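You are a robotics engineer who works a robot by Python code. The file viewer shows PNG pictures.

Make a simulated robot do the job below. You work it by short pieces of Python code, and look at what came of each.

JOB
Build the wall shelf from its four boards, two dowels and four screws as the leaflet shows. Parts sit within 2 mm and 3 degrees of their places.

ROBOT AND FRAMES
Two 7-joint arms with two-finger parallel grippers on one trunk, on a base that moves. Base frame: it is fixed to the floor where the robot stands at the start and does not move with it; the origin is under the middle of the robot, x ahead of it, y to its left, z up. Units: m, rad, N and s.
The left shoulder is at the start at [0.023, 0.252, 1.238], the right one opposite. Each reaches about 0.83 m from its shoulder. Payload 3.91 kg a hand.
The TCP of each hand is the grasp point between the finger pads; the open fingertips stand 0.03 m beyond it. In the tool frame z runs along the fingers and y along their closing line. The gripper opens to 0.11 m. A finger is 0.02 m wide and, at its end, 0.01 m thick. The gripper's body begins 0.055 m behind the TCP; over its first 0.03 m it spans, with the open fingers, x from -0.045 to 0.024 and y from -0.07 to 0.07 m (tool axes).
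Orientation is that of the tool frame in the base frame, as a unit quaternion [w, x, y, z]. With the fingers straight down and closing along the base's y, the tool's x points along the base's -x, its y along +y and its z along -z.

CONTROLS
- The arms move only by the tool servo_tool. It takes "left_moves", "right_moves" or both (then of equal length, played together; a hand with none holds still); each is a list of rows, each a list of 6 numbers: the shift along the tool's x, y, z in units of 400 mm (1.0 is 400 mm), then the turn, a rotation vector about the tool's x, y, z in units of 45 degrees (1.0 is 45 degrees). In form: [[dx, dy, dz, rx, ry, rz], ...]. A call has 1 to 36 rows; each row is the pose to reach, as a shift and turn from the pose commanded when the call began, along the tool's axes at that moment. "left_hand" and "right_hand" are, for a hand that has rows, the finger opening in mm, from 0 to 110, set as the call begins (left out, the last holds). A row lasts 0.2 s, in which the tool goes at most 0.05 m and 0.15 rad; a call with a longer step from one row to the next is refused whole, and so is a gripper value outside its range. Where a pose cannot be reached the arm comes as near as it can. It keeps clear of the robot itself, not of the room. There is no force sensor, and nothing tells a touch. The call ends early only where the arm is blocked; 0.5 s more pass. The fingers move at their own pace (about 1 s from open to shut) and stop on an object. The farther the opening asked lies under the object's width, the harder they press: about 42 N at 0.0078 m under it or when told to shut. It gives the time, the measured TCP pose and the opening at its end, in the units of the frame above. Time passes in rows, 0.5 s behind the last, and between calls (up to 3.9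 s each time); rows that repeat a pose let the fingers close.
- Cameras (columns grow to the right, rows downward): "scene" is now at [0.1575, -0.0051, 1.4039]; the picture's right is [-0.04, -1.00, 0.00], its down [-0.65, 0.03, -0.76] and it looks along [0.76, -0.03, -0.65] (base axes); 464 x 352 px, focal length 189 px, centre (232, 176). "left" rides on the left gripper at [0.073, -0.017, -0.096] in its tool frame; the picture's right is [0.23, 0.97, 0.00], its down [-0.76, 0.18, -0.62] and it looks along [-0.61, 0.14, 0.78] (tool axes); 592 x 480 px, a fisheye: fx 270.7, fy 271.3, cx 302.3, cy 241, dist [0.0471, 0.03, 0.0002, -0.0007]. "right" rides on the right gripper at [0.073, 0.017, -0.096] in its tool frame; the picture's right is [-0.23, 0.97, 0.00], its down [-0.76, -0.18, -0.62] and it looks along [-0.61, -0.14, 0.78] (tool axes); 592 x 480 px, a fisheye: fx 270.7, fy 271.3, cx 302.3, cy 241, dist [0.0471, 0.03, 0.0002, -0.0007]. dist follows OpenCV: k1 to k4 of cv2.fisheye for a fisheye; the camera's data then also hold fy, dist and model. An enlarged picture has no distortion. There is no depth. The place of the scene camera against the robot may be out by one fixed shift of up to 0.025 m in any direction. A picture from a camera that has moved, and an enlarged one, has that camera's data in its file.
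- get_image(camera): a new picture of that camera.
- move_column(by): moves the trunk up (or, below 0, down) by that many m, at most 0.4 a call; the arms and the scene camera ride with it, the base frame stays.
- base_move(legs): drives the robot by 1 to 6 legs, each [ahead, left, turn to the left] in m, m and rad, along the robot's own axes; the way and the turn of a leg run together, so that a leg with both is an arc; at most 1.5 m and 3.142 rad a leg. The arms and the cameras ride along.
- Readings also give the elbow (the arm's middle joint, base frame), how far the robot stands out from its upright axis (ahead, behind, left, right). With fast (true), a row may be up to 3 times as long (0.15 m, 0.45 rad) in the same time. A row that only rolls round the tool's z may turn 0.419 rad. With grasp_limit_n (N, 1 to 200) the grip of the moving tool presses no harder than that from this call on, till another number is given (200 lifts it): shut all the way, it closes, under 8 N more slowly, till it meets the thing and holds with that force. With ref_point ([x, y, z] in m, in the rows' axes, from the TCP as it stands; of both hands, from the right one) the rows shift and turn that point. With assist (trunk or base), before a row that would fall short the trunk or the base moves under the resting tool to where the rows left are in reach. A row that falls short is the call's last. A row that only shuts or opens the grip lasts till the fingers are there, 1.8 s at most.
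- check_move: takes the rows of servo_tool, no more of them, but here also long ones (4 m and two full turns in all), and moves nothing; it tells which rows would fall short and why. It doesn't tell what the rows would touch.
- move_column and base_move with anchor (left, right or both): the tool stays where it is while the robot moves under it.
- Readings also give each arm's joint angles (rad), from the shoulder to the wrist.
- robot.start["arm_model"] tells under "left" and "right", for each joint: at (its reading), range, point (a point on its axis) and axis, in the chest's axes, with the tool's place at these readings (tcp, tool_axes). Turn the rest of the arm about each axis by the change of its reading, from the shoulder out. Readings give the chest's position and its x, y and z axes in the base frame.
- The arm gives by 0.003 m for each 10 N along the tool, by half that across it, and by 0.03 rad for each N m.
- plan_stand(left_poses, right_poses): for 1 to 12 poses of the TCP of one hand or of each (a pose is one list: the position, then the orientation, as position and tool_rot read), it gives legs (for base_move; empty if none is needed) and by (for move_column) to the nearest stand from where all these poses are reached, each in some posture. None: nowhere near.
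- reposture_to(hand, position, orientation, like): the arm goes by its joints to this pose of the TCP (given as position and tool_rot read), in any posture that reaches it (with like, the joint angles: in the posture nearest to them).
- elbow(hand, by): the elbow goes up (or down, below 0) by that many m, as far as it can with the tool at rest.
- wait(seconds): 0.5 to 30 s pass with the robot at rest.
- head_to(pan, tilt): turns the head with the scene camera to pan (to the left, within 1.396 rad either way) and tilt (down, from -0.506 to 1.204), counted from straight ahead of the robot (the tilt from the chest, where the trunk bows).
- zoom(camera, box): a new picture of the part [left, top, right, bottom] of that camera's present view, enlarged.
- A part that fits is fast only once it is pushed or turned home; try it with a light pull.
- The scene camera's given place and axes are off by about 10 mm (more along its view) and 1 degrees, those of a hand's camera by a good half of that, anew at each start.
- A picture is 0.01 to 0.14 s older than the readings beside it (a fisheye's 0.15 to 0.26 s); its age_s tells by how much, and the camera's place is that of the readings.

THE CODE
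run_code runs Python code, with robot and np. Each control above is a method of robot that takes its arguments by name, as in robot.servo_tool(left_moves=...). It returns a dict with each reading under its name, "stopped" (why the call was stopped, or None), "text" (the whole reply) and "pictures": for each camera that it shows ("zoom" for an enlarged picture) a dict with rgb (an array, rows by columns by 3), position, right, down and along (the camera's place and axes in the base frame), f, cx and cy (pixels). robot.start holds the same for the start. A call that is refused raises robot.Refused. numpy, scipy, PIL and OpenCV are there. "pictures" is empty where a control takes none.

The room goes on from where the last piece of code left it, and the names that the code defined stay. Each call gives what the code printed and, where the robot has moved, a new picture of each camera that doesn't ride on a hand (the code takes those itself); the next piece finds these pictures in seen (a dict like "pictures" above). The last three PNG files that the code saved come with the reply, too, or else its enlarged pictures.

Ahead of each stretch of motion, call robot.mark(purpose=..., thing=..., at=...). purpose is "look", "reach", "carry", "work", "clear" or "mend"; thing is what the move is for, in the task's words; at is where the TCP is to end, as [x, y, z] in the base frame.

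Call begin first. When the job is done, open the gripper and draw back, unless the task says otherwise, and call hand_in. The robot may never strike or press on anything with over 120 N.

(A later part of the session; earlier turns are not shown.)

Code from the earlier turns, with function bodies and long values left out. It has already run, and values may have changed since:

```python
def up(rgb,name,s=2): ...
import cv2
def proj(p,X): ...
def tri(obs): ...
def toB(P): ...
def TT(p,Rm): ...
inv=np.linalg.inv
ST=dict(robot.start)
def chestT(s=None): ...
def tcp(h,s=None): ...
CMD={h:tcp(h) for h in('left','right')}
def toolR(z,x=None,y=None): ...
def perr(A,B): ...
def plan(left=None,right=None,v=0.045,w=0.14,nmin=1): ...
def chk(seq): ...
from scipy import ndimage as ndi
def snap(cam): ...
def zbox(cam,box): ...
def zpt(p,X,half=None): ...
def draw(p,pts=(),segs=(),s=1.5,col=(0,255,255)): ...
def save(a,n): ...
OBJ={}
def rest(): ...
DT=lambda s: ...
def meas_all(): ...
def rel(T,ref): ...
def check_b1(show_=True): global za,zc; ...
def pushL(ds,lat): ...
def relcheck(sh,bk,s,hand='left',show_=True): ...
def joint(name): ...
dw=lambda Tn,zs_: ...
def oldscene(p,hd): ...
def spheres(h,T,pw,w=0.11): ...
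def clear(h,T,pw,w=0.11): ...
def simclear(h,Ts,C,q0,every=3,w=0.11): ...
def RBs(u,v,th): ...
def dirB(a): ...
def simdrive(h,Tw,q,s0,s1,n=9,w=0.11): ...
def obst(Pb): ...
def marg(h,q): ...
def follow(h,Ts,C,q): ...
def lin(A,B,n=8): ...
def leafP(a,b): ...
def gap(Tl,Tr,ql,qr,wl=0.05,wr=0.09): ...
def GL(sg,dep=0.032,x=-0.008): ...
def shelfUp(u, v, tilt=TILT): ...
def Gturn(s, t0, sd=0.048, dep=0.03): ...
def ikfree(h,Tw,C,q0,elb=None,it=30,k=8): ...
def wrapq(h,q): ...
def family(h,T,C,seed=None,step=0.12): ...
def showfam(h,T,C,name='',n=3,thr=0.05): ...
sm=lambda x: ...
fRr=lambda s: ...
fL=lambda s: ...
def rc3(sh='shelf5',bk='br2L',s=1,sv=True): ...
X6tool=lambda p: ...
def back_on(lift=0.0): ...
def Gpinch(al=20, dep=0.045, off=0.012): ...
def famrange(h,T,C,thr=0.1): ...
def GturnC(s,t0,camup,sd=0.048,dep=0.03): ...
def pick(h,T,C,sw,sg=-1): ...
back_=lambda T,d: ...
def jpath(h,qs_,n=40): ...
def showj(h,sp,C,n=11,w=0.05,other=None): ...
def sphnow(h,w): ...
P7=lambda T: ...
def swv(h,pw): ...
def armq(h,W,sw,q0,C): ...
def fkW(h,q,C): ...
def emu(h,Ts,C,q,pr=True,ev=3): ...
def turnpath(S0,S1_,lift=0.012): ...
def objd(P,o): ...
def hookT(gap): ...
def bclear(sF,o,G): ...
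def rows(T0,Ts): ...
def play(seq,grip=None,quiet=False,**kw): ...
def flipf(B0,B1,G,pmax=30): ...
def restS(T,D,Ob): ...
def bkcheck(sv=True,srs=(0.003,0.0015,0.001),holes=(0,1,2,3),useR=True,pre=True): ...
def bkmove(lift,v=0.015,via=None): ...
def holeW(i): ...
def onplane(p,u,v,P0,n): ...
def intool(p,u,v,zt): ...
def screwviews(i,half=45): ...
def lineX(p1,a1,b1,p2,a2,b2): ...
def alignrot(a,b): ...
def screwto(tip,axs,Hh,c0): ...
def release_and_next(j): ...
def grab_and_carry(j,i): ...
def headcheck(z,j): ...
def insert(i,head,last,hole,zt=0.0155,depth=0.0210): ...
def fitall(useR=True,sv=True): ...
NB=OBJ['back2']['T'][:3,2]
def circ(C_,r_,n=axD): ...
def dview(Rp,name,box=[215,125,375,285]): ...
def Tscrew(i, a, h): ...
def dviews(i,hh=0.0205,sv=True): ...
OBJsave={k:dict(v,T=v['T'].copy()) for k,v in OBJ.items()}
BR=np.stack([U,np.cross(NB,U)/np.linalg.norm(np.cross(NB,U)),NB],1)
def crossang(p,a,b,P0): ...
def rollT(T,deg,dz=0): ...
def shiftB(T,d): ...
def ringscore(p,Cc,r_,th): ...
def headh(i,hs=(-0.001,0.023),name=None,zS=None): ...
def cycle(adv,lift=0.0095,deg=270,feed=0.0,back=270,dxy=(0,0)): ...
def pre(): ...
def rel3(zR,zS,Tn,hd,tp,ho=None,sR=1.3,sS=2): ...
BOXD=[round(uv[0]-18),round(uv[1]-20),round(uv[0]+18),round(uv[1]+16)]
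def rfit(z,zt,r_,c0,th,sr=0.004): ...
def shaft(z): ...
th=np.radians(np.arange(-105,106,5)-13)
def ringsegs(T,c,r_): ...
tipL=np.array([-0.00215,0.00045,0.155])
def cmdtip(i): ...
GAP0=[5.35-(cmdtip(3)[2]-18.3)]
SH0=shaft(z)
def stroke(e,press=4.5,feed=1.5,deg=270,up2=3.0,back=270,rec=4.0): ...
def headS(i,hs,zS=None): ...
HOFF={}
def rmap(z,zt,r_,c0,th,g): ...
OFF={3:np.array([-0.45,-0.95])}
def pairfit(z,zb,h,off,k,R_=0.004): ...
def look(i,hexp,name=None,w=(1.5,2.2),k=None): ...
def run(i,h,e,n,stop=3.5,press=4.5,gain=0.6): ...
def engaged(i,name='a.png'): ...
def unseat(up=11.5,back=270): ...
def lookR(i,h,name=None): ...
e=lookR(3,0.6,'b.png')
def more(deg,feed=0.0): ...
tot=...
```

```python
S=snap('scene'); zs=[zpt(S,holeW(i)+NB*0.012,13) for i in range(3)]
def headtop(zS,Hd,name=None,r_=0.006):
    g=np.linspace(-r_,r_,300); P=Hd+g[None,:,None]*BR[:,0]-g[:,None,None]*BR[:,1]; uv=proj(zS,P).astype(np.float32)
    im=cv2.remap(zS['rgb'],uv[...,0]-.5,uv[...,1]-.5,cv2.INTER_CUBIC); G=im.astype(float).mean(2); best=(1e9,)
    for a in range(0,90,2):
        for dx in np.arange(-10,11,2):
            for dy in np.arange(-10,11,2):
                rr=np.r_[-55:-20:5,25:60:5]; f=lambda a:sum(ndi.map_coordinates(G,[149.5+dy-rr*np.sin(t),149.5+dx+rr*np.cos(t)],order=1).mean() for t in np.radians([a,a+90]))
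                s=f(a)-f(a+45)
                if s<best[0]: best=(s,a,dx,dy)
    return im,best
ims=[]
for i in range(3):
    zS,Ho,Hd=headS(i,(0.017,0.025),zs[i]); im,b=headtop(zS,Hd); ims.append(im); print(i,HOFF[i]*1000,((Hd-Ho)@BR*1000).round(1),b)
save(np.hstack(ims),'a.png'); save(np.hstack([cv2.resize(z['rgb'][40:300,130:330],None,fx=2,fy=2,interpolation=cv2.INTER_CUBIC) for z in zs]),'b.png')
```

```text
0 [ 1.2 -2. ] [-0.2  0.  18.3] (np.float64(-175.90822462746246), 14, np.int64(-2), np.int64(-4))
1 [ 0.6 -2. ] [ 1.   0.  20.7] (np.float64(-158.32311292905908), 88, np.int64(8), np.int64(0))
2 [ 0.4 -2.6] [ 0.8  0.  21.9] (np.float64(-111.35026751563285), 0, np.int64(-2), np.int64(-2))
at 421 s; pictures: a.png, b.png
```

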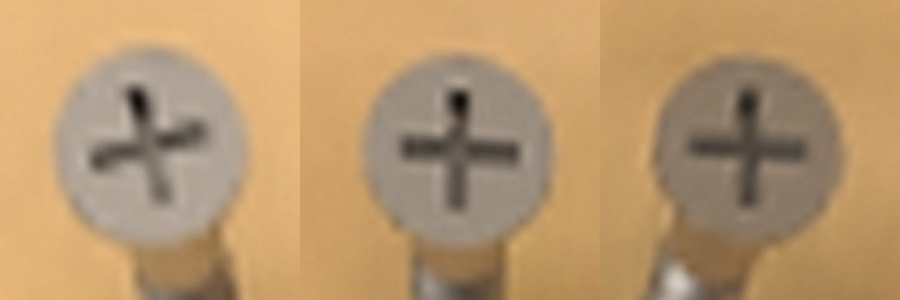

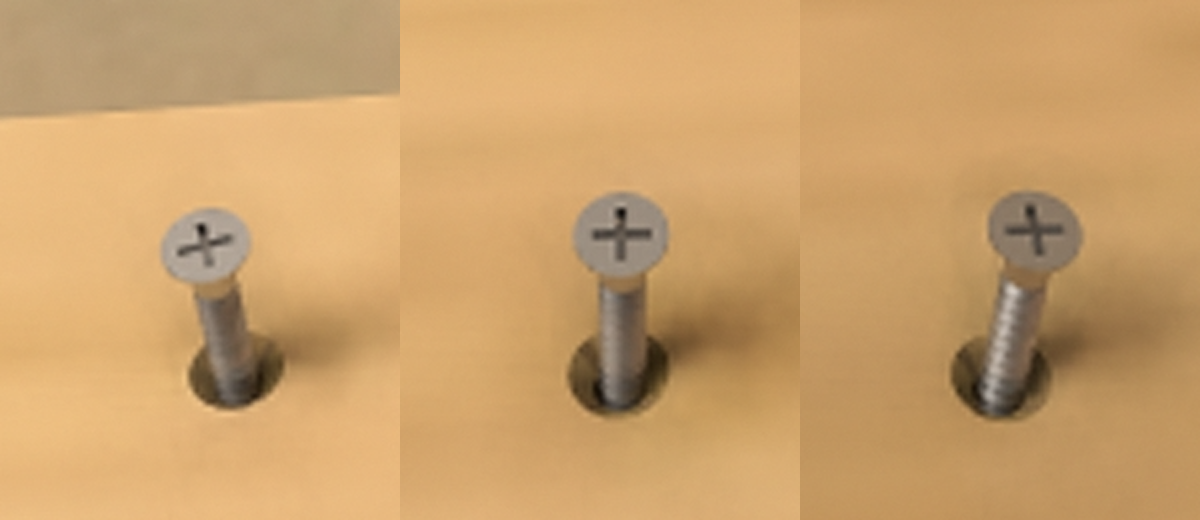

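```python
def tipT(P,a): R_=toolR(-NB,x=dirB(a)); return TT(P-R_@tipL,R_)
c3=cmdtip(3); T0=CMD['right'].copy()
def path(i0,i1,a0,a1,hend,dxy=(0,0),mid=0.036):
    P0=(CMD['right']@np.r_[tipL,1])[:3]; h0=(P0-holeW(i0))@NB; A=P0-NB*h0; B_=holeW(i1)+BR@np.r_[dxy,0]/1000
    from scipy.interpolate import PchipInterpolator as Pc
    H=Pc([0,0.12,0.5,0.85,1],[h0,0.012,mid-0.004,mid,hend]); Sx=Pc([0,0.12,0.5,0.85,1],[0,0,0.4,0.95,1]); Sa=Pc([0,0.12,0.95,1],[0,0,1,1])
    return lambda s:tipT(A+(B_-A)*float(Sx(s))+NB*float(H(s)),a0+(a1-a0)*float(Sa(s)))
f=path(3,0,-150,74,0.027,(0.8,-1.2)); print(rel(f(0),CMD['right']))
seq=plan(right=f); print(len(seq['right'])); out=emu('right',seq['right'],chestT(),ST['right_joint angles'],ev=4); chk(seq)
print(gap(CMD['left'],tipT(holeW(0)-NB*0.01,-150),ST['left_joint angles'],out[-1][0])[2:])
```

```text
[0.   0.   0.   0.   0.   0.01]
33
0 e0.0000 [ 1.63  0.66 -1.32  1.85  1.61 -1.79  2.26] sw 79 elb [0.92 0.01 1.21] [0.122 0.258 0.195]
4 e0.0000 [ 1.66  0.57 -1.3   1.81  1.64 -1.82  1.82] sw 78 elb [0.89 0.03 1.21] [0.14  0.252 0.221]
8 e0.0000 [ 1.66  0.48 -1.3   1.76  1.63 -1.83  1.32] sw 77 elb [0.87 0.04 1.21] [0.158 0.247 0.247]
12 e0.0000 [ 1.67  0.41 -1.3   1.72  1.62 -1.84  0.8 ] sw 77 elb [0.84 0.05 1.21] [0.143 0.245 0.27 ]
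16 e0.0000 [ 1.67  0.33 -1.3   1.67  1.61 -1.84  0.28] sw 76 elb [0.82 0.05 1.21] [0.132 0.247 0.294]
20 e0.0000 [ 1.68  0.23 -1.3   1.58  1.6  -1.84 -0.25] sw 76 elb [0.78 0.06 1.22] [0.128 0.256 0.327]
24 e0.0000 [ 1.69  0.12 -1.31  1.47  1.58 -1.83 -0.79] sw 76 elb [0.75 0.06 1.22] [0.133 0.273 0.364]
28 e0.0000 [ 1.71  0.01 -1.32  1.36  1.57 -1.82 -1.34] sw 76 elb [0.71 0.06 1.22] [0.141 0.294 0.364]
32 e0.0000 [ 1.7  -0.02 -1.34  1.33  1.56 -1.8  -1.49] sw 76 elb [0.7  0.06 1.22] [0.131 0.299 0.364]
every row is in reach
(np.float64(0.089), (np.int64(28), np.int64(24)), np.float64(0.164))
at 421 s; pictures: scene
```

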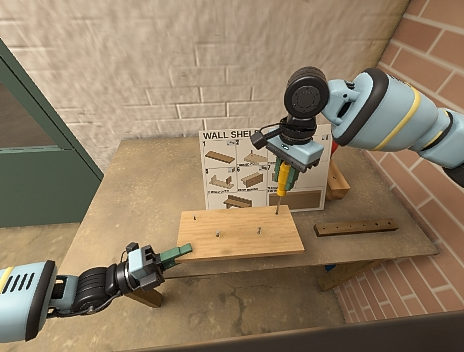

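```python
robot.mark(purpose='carry',thing='screwdriver to the left bracket screw',at=list(f(1)[:3,3]))
sq=[rollT(CMD['right'],0,-0.006)]+seq['right']; print([round(float(((T@np.r_[tipL,1])[:3]-holeW(3))@NB*1000),1) for T in sq[:5]])
r=play({'right':sq}); rest()
zR,zS,zL,Tn=dviews(0); z=zbox('right',BOXD); print(shaft(z))
```

```text
[-5.6, 5.9, 18.2, 21.5, 23.6]
right B [0.411  0.1364 1.0922] err [-0.3  1.7  0.3  2.   4.2 -2.5] w 0.0271 elb [0.703 0.059 1.232] q [1.731, -0.016, -1.389, 1.326, 1.604, -1.758, -1.492]
(np.float64(279.0), np.float64(-0.06), np.float64(513.5))
at 428 s; pictures: scene, a.png, b.png, c.png
```

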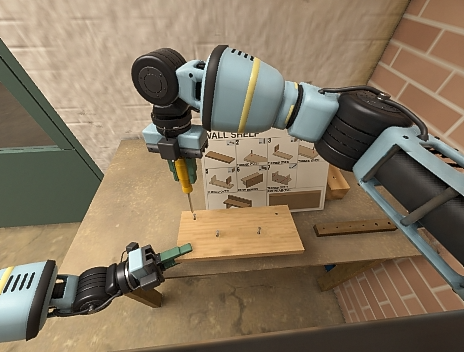

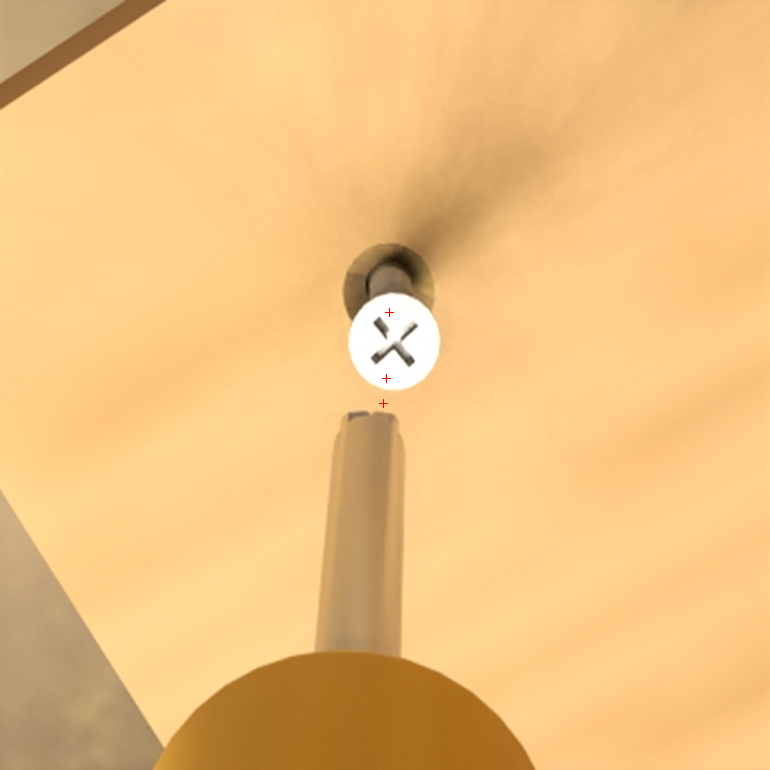

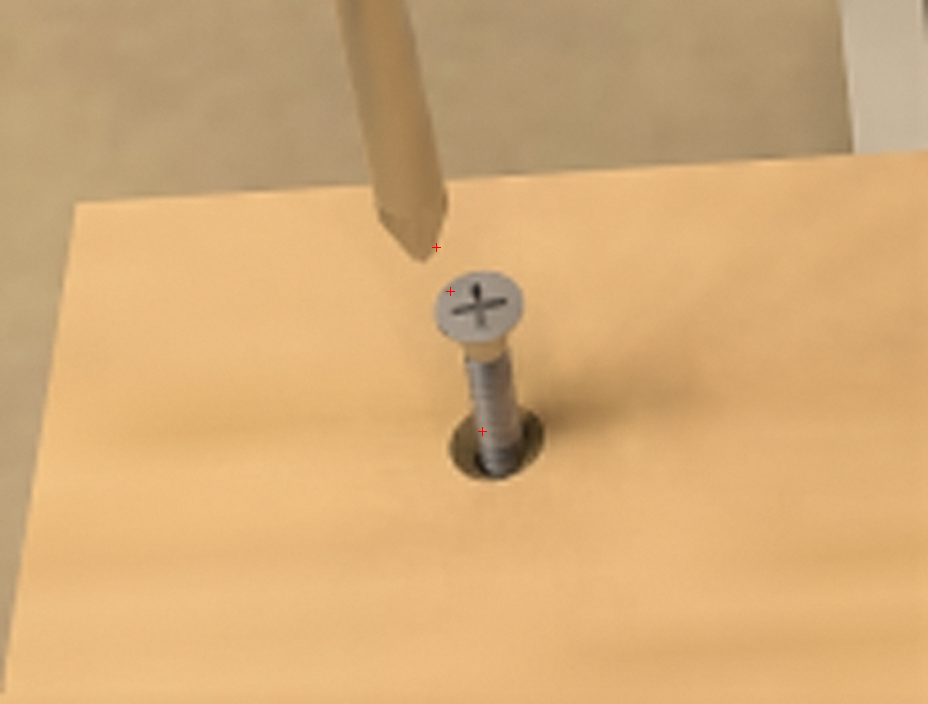

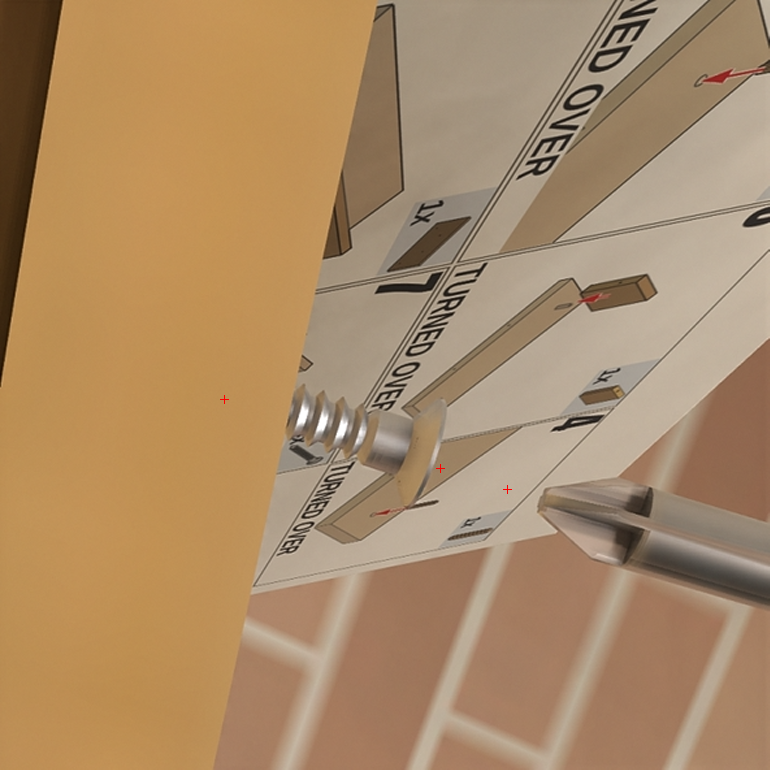

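```python
d=rel3(zR,zS,Tn,(394,342,479,307),(372,424,423,260),(389,291,497,443))
Hd,r1=tri([(zR,394/1.3,342/1.3),(zS,479/2,307/2),(zL,431/1.3,453/1.3)]); Tp,r2=tri([(zR,372/1.3,424/1.3),(zS,423/2,260/2),(zL,541/1.3,503/1.3)])
print((Tp-Hd)@BR*1000,r1,r2,(inv(Tn)@np.r_[Tp,1])[:3]*1000,(Hd-holeW(0))@BR*1000,cmdtip(0))
fitall(False,True)
```

```text
tip-head [-3.31 -2.47 10.37] 0.0002 0.0003 tip in tool [ -3.5  -0.6 155.2]
head-hole [ 1.02  0.32 19.63] 0.0002
[-3.3133 -2.5041 10.1998] [0.0007, 0.0013, 0.0011] [0.0007, 0.0012, 0.001] [ -3.6839  -0.4779 153.1048] [ 1.7116  1.1525 18.6473] [ 0.8 -1.2 27. ]
back vs seat [  1.41 -14.86  -2.    -0.04   0.77  -5.47] shelf moved [ -1.24   2.02 -14.63  -0.14   5.43   0.71] back moved [-0.71 -0.42 -0.25 -0.39  0.1  -0.16]
holes [array([ 5.9, -3.7, -0.5]), array([-0. , -9.5, -1.2]), array([ -0.5, -20. ,  -2.7]), array([  4.8, -26.4,  -3.6])]
[0.2, 0.1, 0.2, 0.2, 0.1] [0.9, 0.8, 0.0, 0.1, 0.0, 0.1] []
at 428 s; pictures: a.png, b.png
```

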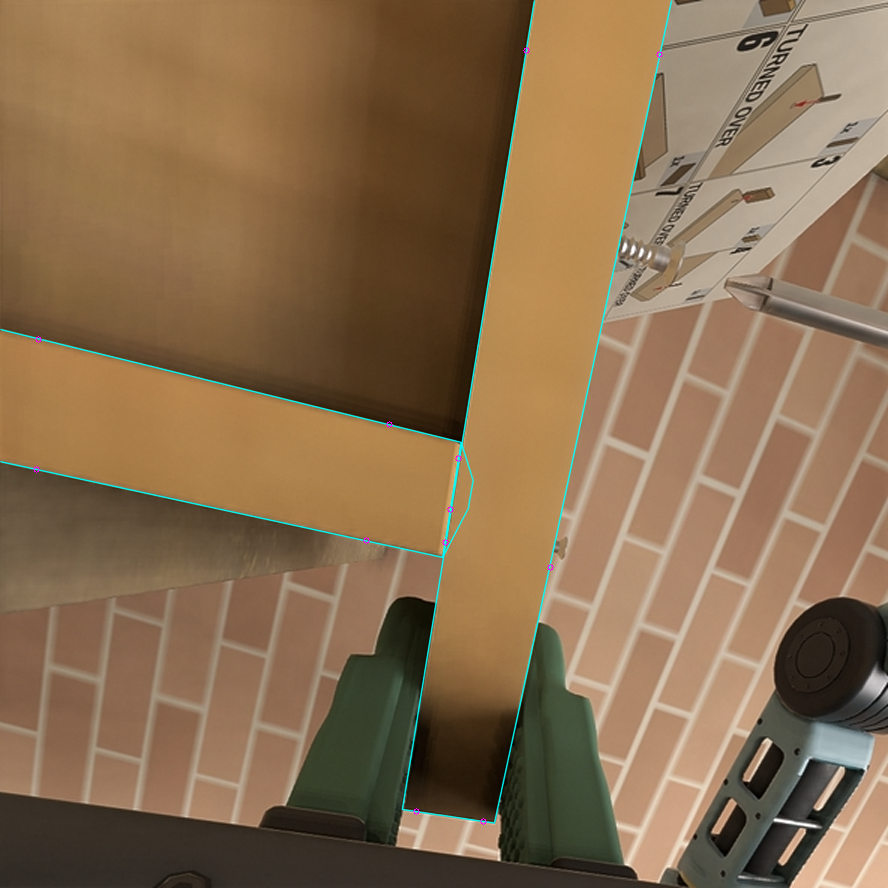

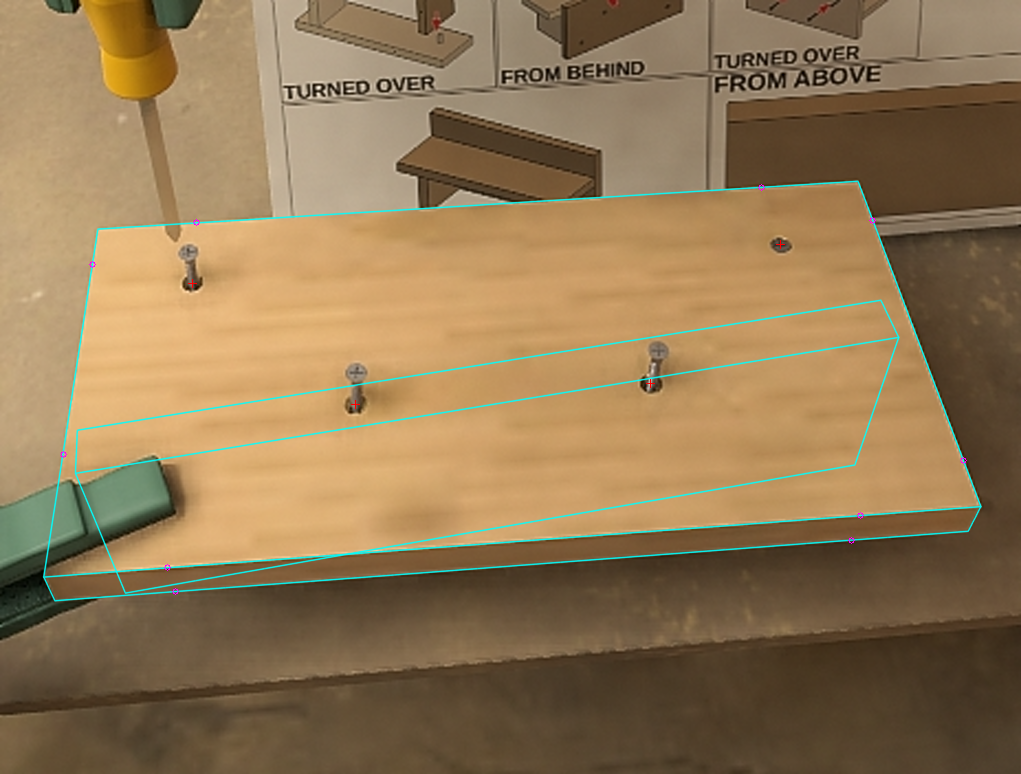

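```python
OBJ.clear(); OBJ.update({k:dict(v,T=v['T'].copy()) for k,v in OBJsave.items()})
import copy
print('hole',toB(holeW(0)),toB(holeW(3)))
OBJsave=copy.deepcopy(OBJsave)
z=zbox('right',BOXD); SH0=shaft(z); print(SH0)
T=X6tool(z); save(draw(z,segs=ringsegs(T,np.array([-0.0035,-0.0004,0.1475]),0.003),pts=[(T@np.r_[-0.0035,-0.0004,0.1545,1])[:3]],s=1.3),'a.png')
```

```text
hole [0.41   0.1122 0.9107] [0.6482 0.1121 0.9104]
(np.float64(279.0), np.float64(-0.06), np.float64(513.5))
at 428 s; pictures: a.png
```

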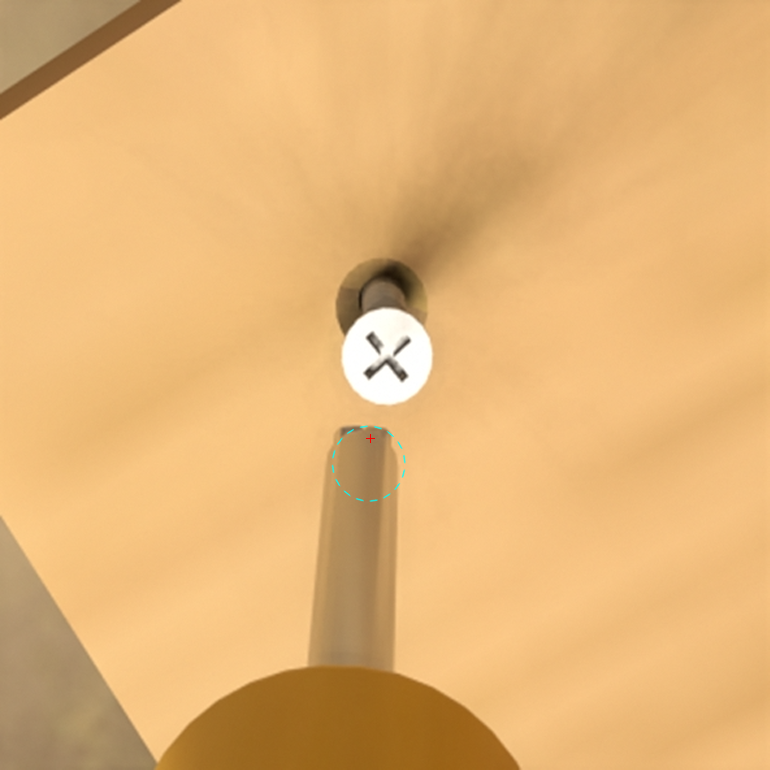

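```python
OBJ['shelf6']['T']=OBJ['back2']['T']@inv(back_on()); HOFF.clear()
tipL=np.array([-0.0034,-0.00085,0.1545]); Tt=TT(tipL,np.eye(3))
GAP0[0]=10.3-(cmdtip(0)[2]-19.6); print(GAP0)
def pairfit(z,zb,h,off,k,R_=0.006):
    T=X6tool(z); o=T[:3,:3].T@(BR@np.r_[off,0])/1000
    g=np.arange(-R_,R_+1e-9,0.0001); A=rmap(z,zb/1000,0.0041,tipL-o,th,g); B_=rmap(z,(zb-h)/1000,0.0039,tipL,th,g)
    yy,xx=np.mgrid[-k:k+1,-k:k+1]; Bm=ndi.maximum_filter(B_,footprint=np.hypot(xx,yy)<=k); a,b=np.unravel_index((A+Bm).argmax(),A.shape)
    I,J=np.mgrid[:len(g),:len(g)]; c,d=np.unravel_index(np.where(np.hypot(I-a,J-b)<=k,B_,0).argmax(),A.shape)
    return np.array([tipL[0]-o[0]+g[a],tipL[1]-o[1]+g[b],zb/1000]),np.array([tipL[0]+g[c],tipL[1]+g[d],(zb-h)/1000]),A[a,b],B_[c,d]
h,e=look(0,19.6,'b.png')
sq=stroke([e[0]*0.85,e[1]*0.85,e[2]],press=5,feed=2.0,deg=224,up2=3.0); chk({'right':sq})
```

```text
[np.float64(1.8137032591959894)]
head [ 1.   0.3 19.3] hS 19.7 head-tip [  3.3   2.4 -10.7] shaft [279.  513.5] sc 14.0 9.1 hole [0.  0.1] q6 -1.76 cmd [-0.3 -2.7 28.1]
every row is in reach
at 428 s; pictures: scene, b.png
```

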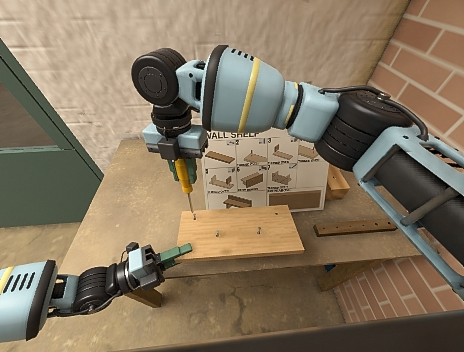

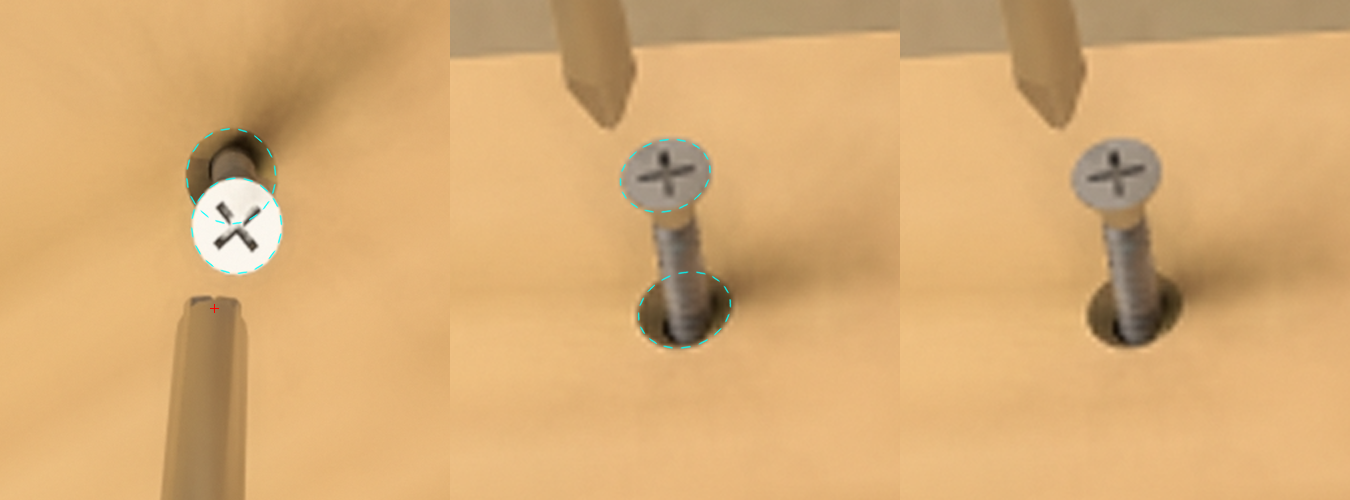

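```python
def first(e,deg,gain=0.87,press=5,feed=2.0,up2=3.0):
    T0=shiftB(CMD['right'],[e[0]*gain,e[1]*gain,0]); g=-e[2]; sq=stroke([e[0]*gain,e[1]*gain,e[2]],press=press,feed=feed,deg=deg,up2=up2)
    return [rollT(T0,0,g*0.0003)]+sq[:1]+[rollT(T0,0,(g-0.8)/1000)]+sq[1:]
robot.mark(purpose='work',thing='screw in the left bracket',at=list(tipT(holeW(0)-NB*0.004,120)[:3,3]))
try: r=play({'right':first(e,224)},quiet=True)
except robot.Refused as ex: print('REFUSED',ex)
OFF.pop(0,None); h,e=look(0,17.8,'a.png',w=(2.5,3))
Lp=snap('left'); up(zpt(Lp,holeW(0)+NB*0.015,45)['rgb'],'b.png',1.2)
```

```text
head [-0.  -0.2 17.1] hS 16.9 head-tip [-0.7  0.8 -3.2] shaft [280.5 513.5] sc 12.5 10.1 hole [ 0.8 -0.5] q6 -1.76 cmd [ 2.6 -0.6 18.4]
at 434 s; pictures: scene, a.png, b.png
```

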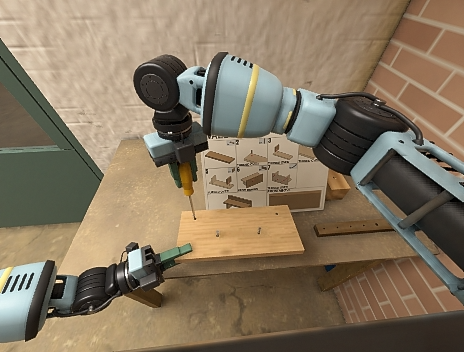

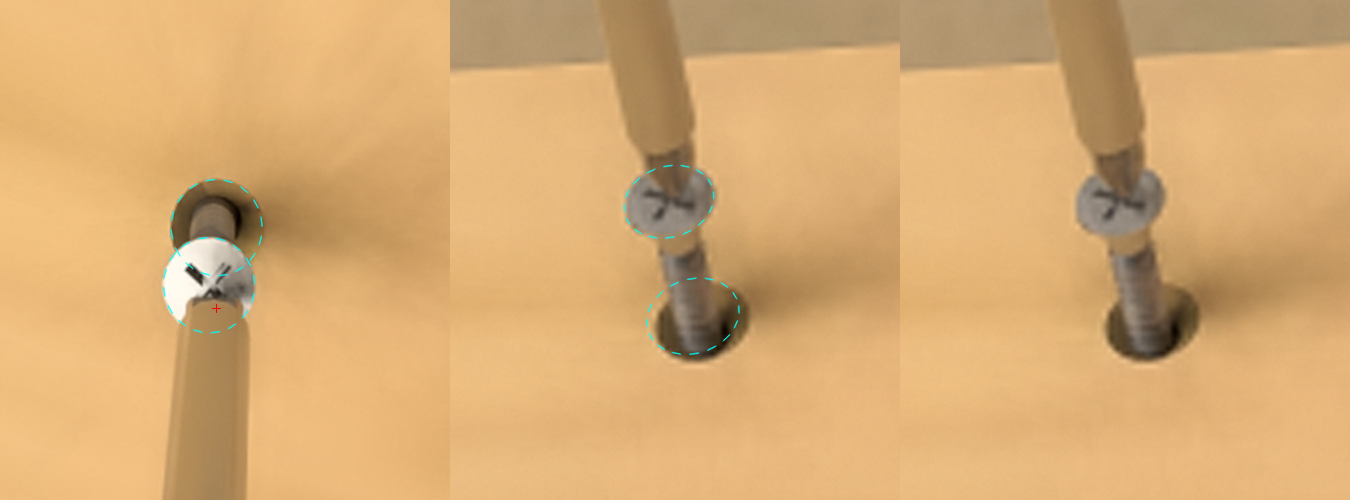

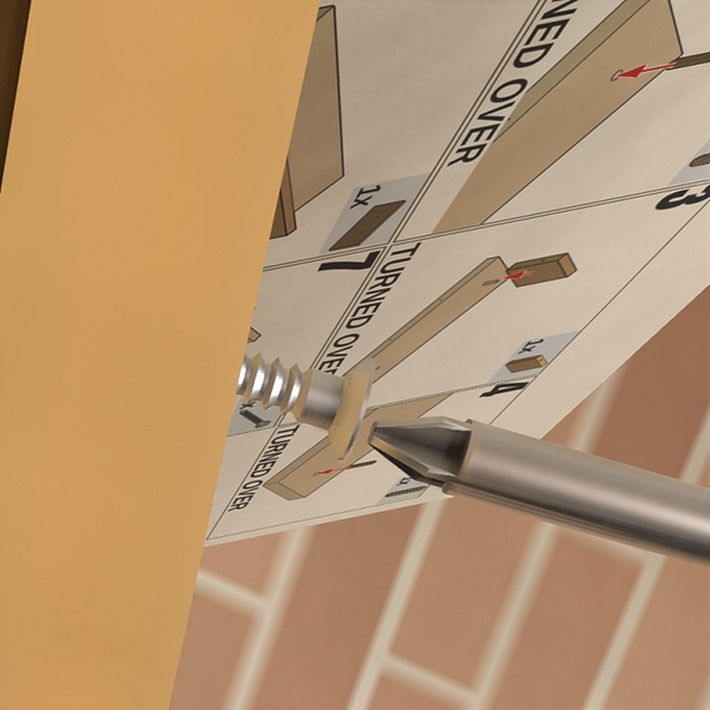

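```python
def headS(i,hs,zS=None):
    if zS is None: zS=zpt(snap('scene'),holeW(i)+NB*0.006,13)
    thS=np.radians(np.arange(160,380,6))
    if i not in HOFF:
        G=np.arange(-0.005,0.00501,0.0002); b=max((ringscore(zS,holeW(i)+BR@[x,y,0],0.0041,thS),x,y) for x in G for y in G); HOFF[i]=np.array(b[1:])
    g=np.arange(-0.0015,0.00151,0.0001) if hs[0]>0.002 else np.arange(-0.0006,0.00061,0.0001)
    b=max((ringscore(zS,holeW(i)+BR@[HOFF[i][0]+x,HOFF[i][1]+y,0],0.0041,thS),x,y) for x in g for y in g); HOFF[i]=HOFF[i]+b[1:]; Ho=holeW(i)+BR@np.r_[HOFF[i],0]
    b2=max((ringscore(zS,Ho+BR@[x,0,h],0.0039,thS),h,x) for h in np.arange(hs[0],hs[1],0.0001) for x in np.arange(-0.0012,0.00121,0.0002))
    return zS,Ho,Ho+BR@[b2[2],0,b2[1]]
HOFF.pop(0); OFF.pop(0); h,e=look(0,17.8,'b.png',w=(2.5,3))
if 17<h<19.5: h,e=run(0,h,e,5)
```

```text
head [-0.4  0.  18. ] hS 18.0 head-tip [-1.   1.  -2.2] shaft [280.5 513.5] sc 12.0 9.7 hole [ 1.7 -1.3] q6 -1.76 cmd [ 2.6 -0.6 18.4]
head [-0.4 -0.1 16.8] hS 16.7 head-tip [-1.5 -0.5 -2.3] shaft [281.5 513.5] sc 13.0 9.9 hole [ 1.7 -1.3] q6 -1.76 cmd [ 2.   0.  17.3]
head [-0.5  0.1 15.4] hS 15.5 head-tip [-0.3 -0.6 -2.6] shaft [283.  513.5] sc 12.1 9.6 hole [ 1.7 -1.1] q6 -1.77 cmd [ 1.1 -0.3 16.1]
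head [-0.5  0.2 14.1] hS 14.4 head-tip [ 0.6  0.3 -2.4] shaft [283.5 514.5] sc 13.0 9.9 hole [ 1.7 -1.1] q6 -1.78 cmd [ 0.9 -0.6 14.6]
head [-0.6  0.4 12.6] hS 13.2 head-tip [-0.2 -0.1 -2.6] shaft [284.5 516.5] sc 13.2 9.2 hole [ 1.6 -1. ] q6 -1.76 cmd [ 1.3 -0.5 13.4]
head [-0.5  0.7 11.5] hS 12.4 head-tip [-0.7  0.1 -2.2] shaft [284.5 517.5] sc 13.2 9.2 hole [ 1.5 -1.4] q6 -1.77 cmd [ 1.2 -0.6 11.9]
at 466 s; pictures: scene, b.png, a.png
```

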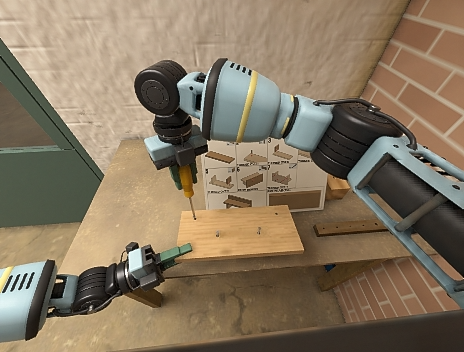

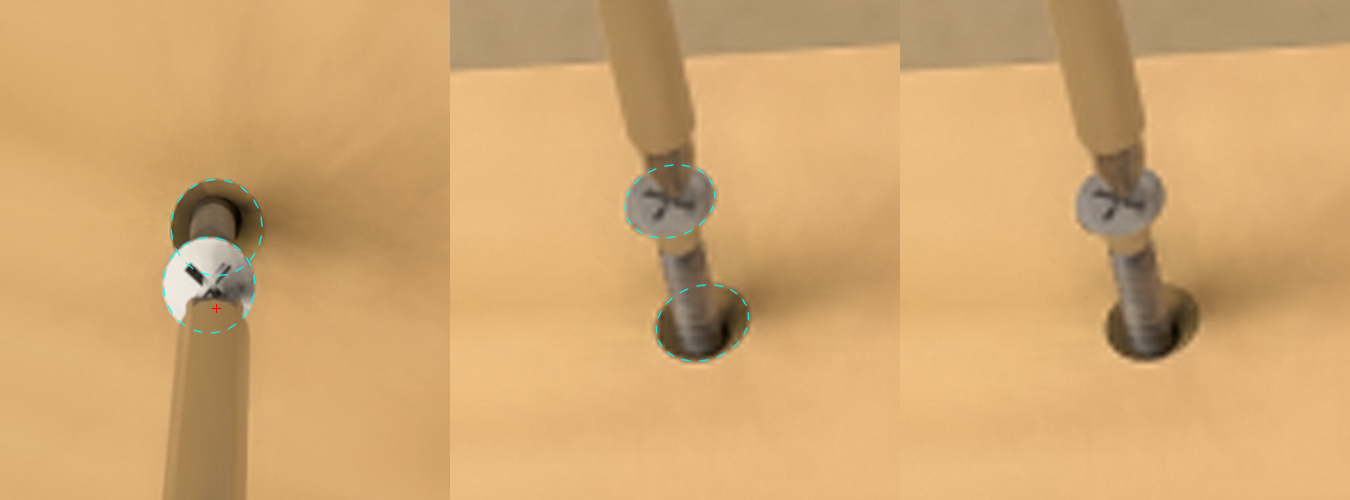

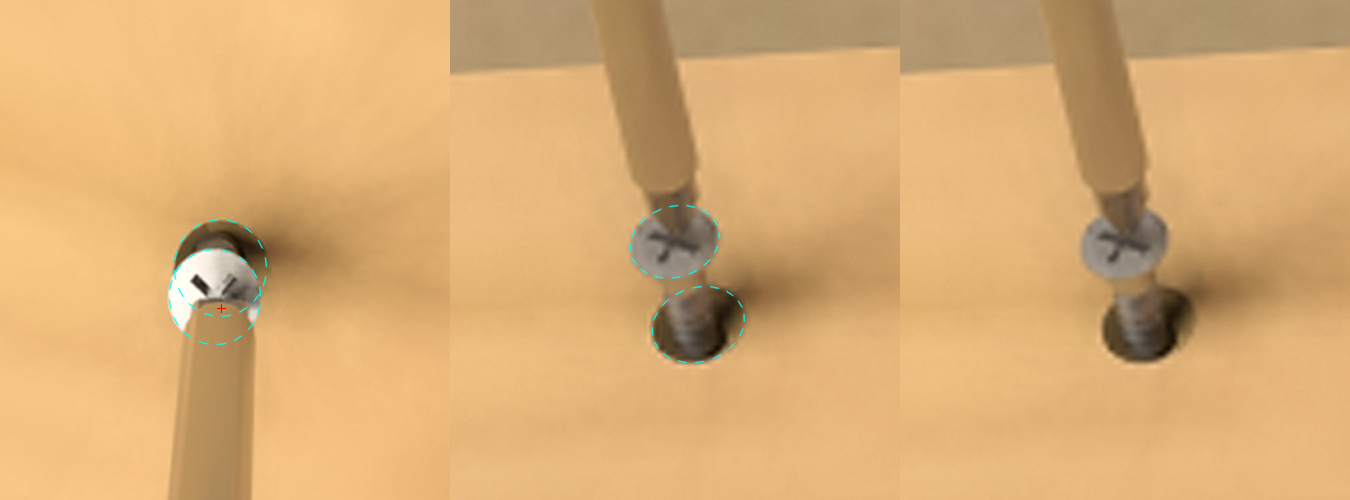

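```python
h,e=run(0,h,e,6,stop=4.2)
```

```text
head [-0.5  0.6 10. ] hS 10.8 head-tip [-1.4 -0.8 -2.6] shaft [284.5 517.5] sc 13.3 8.4 hole [ 1.5 -1.1] q6 -1.76 cmd [ 0.7 -0.5 10.8]
head [-0.7  0.5  8.5] hS 9.2 head-tip [ 1.9  0.8 -2.6] shaft [284.5 518.5] sc 13.5 9.4 hole [ 1.5 -1. ] q6 -1.76 cmd [-0.1 -1.   9.3]
head [-0.5  0.6  7.2] hS 8.0 head-tip [-0.2 -0.3 -2.3] shaft [285.  518.5] sc 13.8 9.4 hole [ 1.5 -1.2] q6 -1.76 cmd [ 1.  -0.5  7.8]
head [-0.6  1.   5.2] hS 6.5 head-tip [ 0.3  1.1 -3.1] shaft [285.  519.5] sc 12.8 12.4 hole [ 1.5 -1.3] q6 -1.76 cmd [ 0.9 -0.7  6.5]
head [-0.3  1.2  3.7] hS 5.3 head-tip [ 0.5 -0.9 -2.6] shaft [285.5 520.5] sc 14.4 14.2 hole [ 1.5 -1. ] q6 -1.75 cmd [ 1.1 -0.   4.5]
at 498 s; pictures: scene, a.png
```

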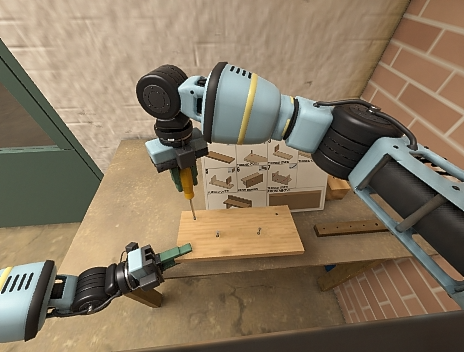

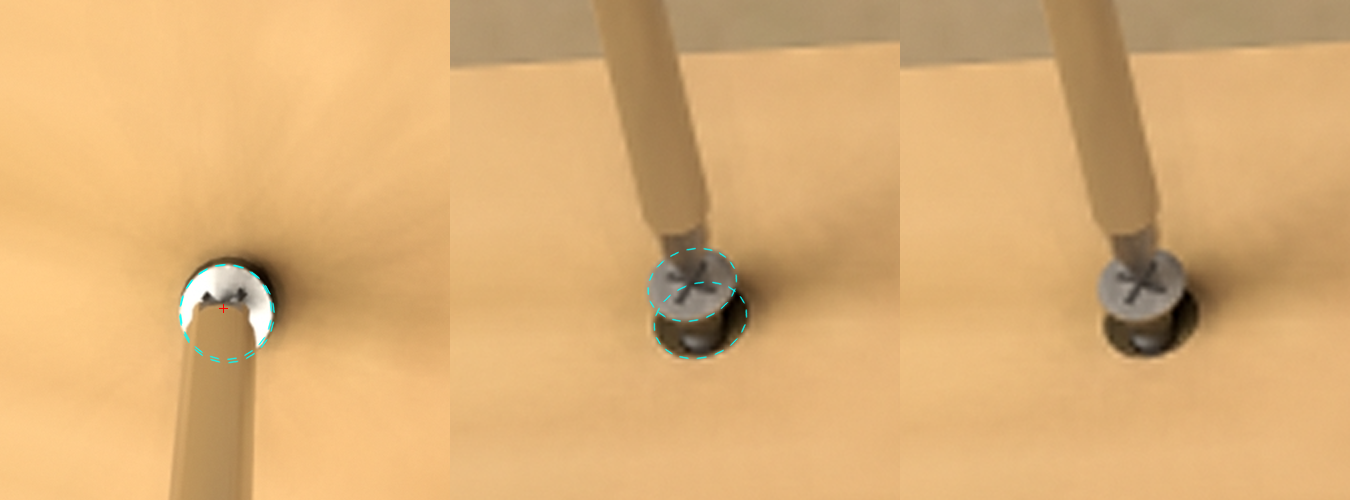

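```python
def lookH(i,h,name=None):
    z=zbox('right',BOXD); T=X6tool(z); sh_=shaft(z); zb=tipL[2]*1000+cmdtip(i)[2]+GAP0[0]
    g=np.arange(-0.004,0.00401,0.0001); B_=rmap(z,(zb-h)/1000,0.00385,tipL,th,g); a,b=np.unravel_index(B_.argmax(),B_.shape); hc=np.array([tipL[0]+g[a],tipL[1]+g[b],(zb-h)/1000])
    tl=tipL+np.array([-0.23,0.97,0])*(sh_[0]-SH0[0])*0.000113+np.array([-0.97,-0.23,0])*(sh_[2]-SH0[2])*0.00006
    e=(T[:3,:3]@(hc-tl))@BR*1000; print('h',round(h,2),'head-tip',e.round(1),'shaft',np.round(sh_,2)[[0,2]],'sc %.1f'%B_.max(),'cmd',cmdtip(i).round(1))
    if name:
        zS=zpt(snap('scene'),holeW(i)+NB*0.006,13)
        save(np.hstack([draw(z,segs=ringsegs(T,hc,0.0039),pts=[(T@np.r_[tl,1])[:3]],s=1.3)[130:630,150:600],draw(zS,s=2)[80:580,240:690]]),name)
    return e
def runH(i,h,e,n,press=5,gain=0.6):
    for k in range(n):
        if np.hypot(e[0],e[1])>2.6 or not -7<e[2]<-1: print('check: offset',e); break
        r=play({'right':stroke([e[0]*gain,e[1]*gain,e[2]],press=press,feed=1.35,up2=2.7)},quiet=True)
        if r['stopped']: break
        h-=1.35; e=lookH(i,h,'abc'[k%3]+'.png')
    return h,e
OFF[0]=np.array([-0.55,0.55]); h=4.5; e=lookH(0,h); h,e=runH(0,h,e,3)
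```

```text
h 4.5 head-tip [ 0.4 -0.3 -1.8] shaft [285.5 520.5] sc 14.2 cmd [ 1.1 -0.   4.5]
h 3.15 head-tip [-0.7  1.2 -2.7] shaft [285.5 520.5] sc 14.3 cmd [ 1.3 -0.2  4. ]
h 1.8 head-tip [-0.7 -0.7 -2.7] shaft [285.  521.5] sc 14.2 cmd [0.9 0.5 2.7]
h 0.45 head-tip [-0.1  0.1 -2.7] shaft [288.  523.5] sc 13.7 cmd [0.5 0.1 1.3]
at 517 s; pictures: scene, a.png, b.png, c.png
```

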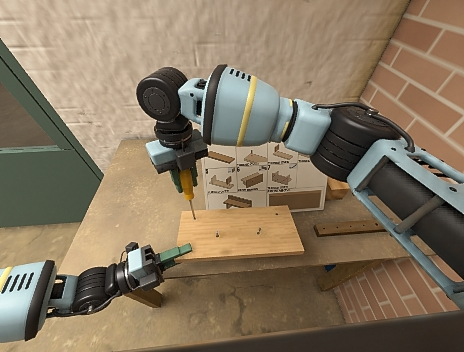

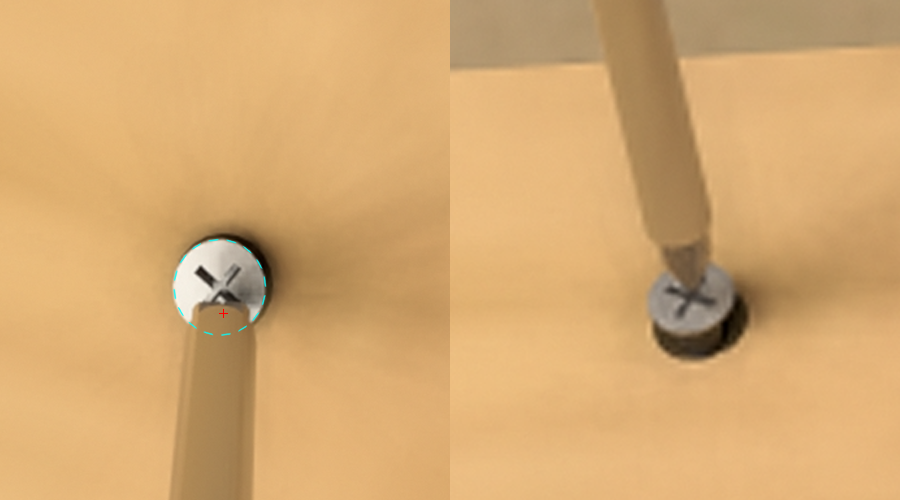

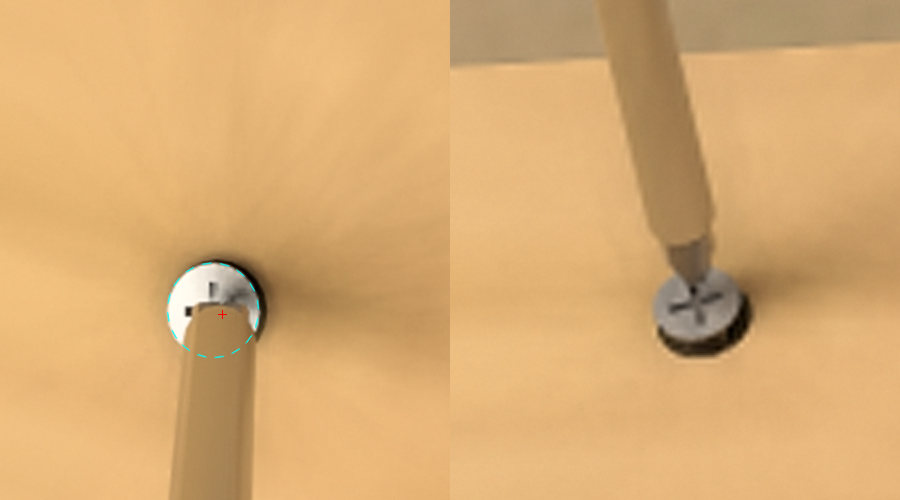

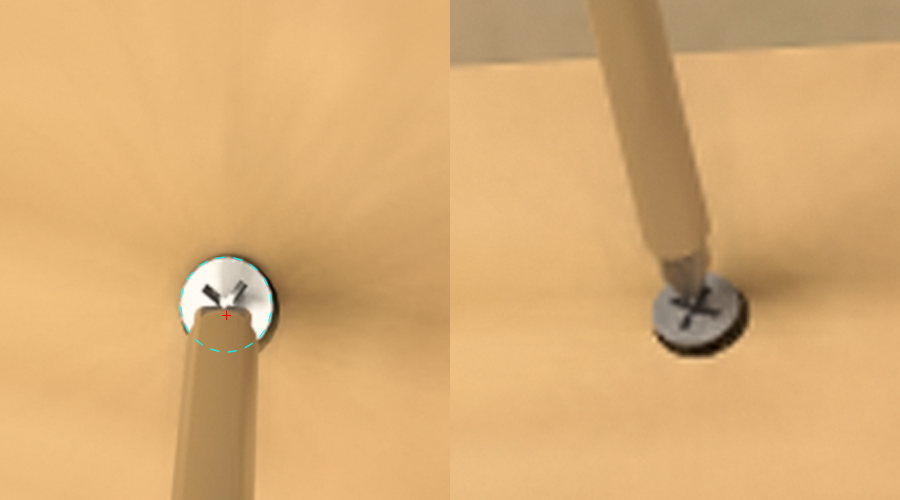

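```python
zS=zpt(snap('scene'),holeW(0)+NB*0.006,13); z=zbox('right',BOXD); u,v=proj(zS,holeW(0)+BR@np.r_[HOFF[0],0]).astype(int)
save(np.hstack([cv2.resize(z['rgb'][240:420,200:380],(600,600),interpolation=cv2.INTER_CUBIC),cv2.resize(zS['rgb'][v-60:v+40,u-50:u+50],(600,600),interpolation=cv2.INTER_CUBIC)]),'b.png')
r=play({'right':stroke([e[0]*.6,e[1]*.6,e[2]],press=7.5,feed=0.5,deg=112.5,back=None)},quiet=True); engaged(0); tot=112.5
```

```text
press 8.3 twist 17.5 q7 -0.339 w 0.0271 left [-0.5 -0.3 -0.  -0.5 -3.1 -2.2] cmd [  0.4   0.2 -13.4] shaft (np.float64(287.5), np.float64(-0.06), np.float64(524.5))
at 519 s; pictures: scene, b.png, a.png
```

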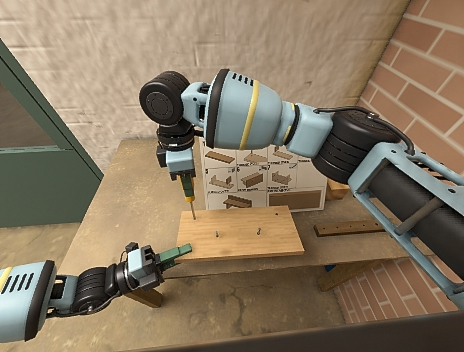

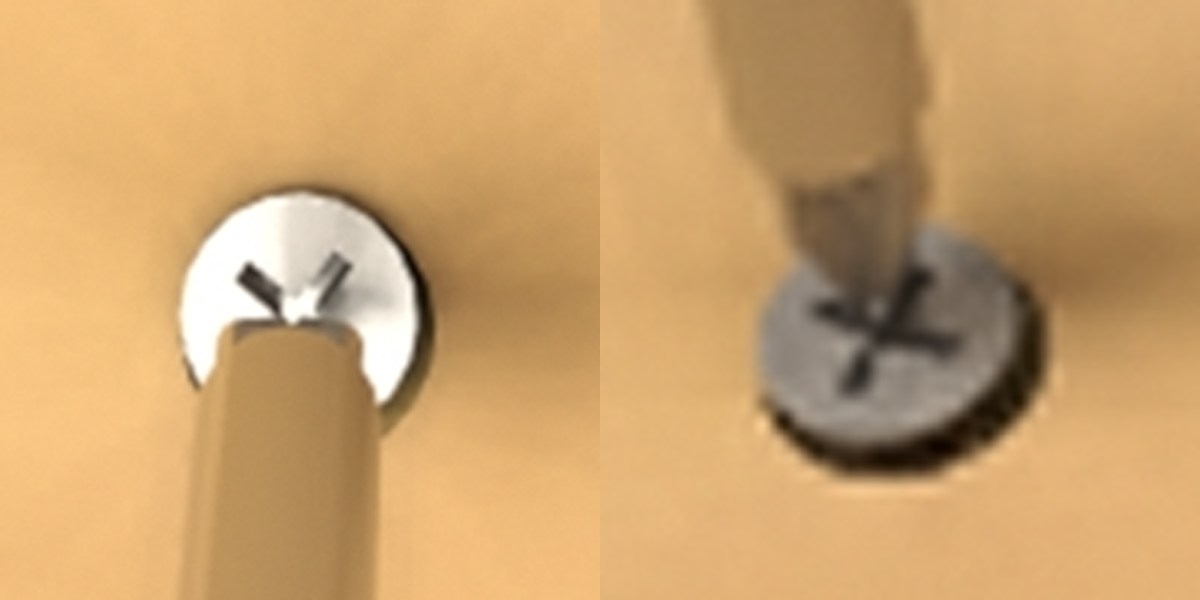

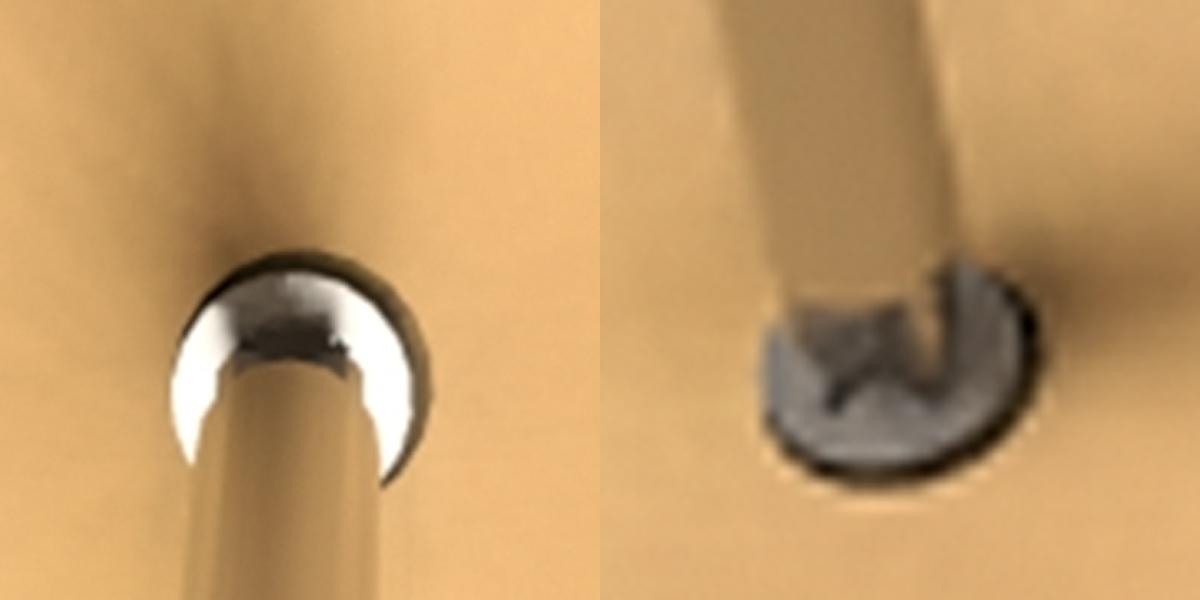

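```python
def snug(tot,steps,lim=24,top=300):
    prev=None
    for d_ in steps:
        if tot+d_>top: break
        r,p_,tw=more(d_,d_*0.004); tot+=d_; sh_=shaft(zbox('right',BOXD)); print(tot,'press %.1f twist %.1f'%(p_,tw),ST['right_joint angles'][6],ST['right_width'],sh_[0],sh_[2])
        if r['stopped'] or tw>lim or tw<7: break
    return tot
tot=snug(tot,[52.5,15,15,15,15,15,15,15]); engaged(0)
```

```text
165.0 press 9.2 twist 19.9 0.586 0.0271 287.0 523.5
180.0 press 9.4 twist 16.2 0.855 0.0271 286.0 523.5
195.0 press 9.4 twist 22.8 1.112 0.0271 286.5 523.5
210.0 press 10.1 twist 23.9 1.363 0.0271 284.5 523.5
225.0 press 3.4 twist 10.4 1.642 0.027 277.0 533.5
240.0 press 1.8 twist -0.7 1.909 0.027 279.0 557.5
press 1.8 twist -0.7 q7 1.909 w 0.027 left [-0.6  0.1  2.4 -2.3  1.1 -0.3] cmd [  0.4   0.2 -13.9] shaft (np.float64(280.0), np.float64(-0.06), np.float64(557.5))
at 524 s; pictures: scene, a.png
```

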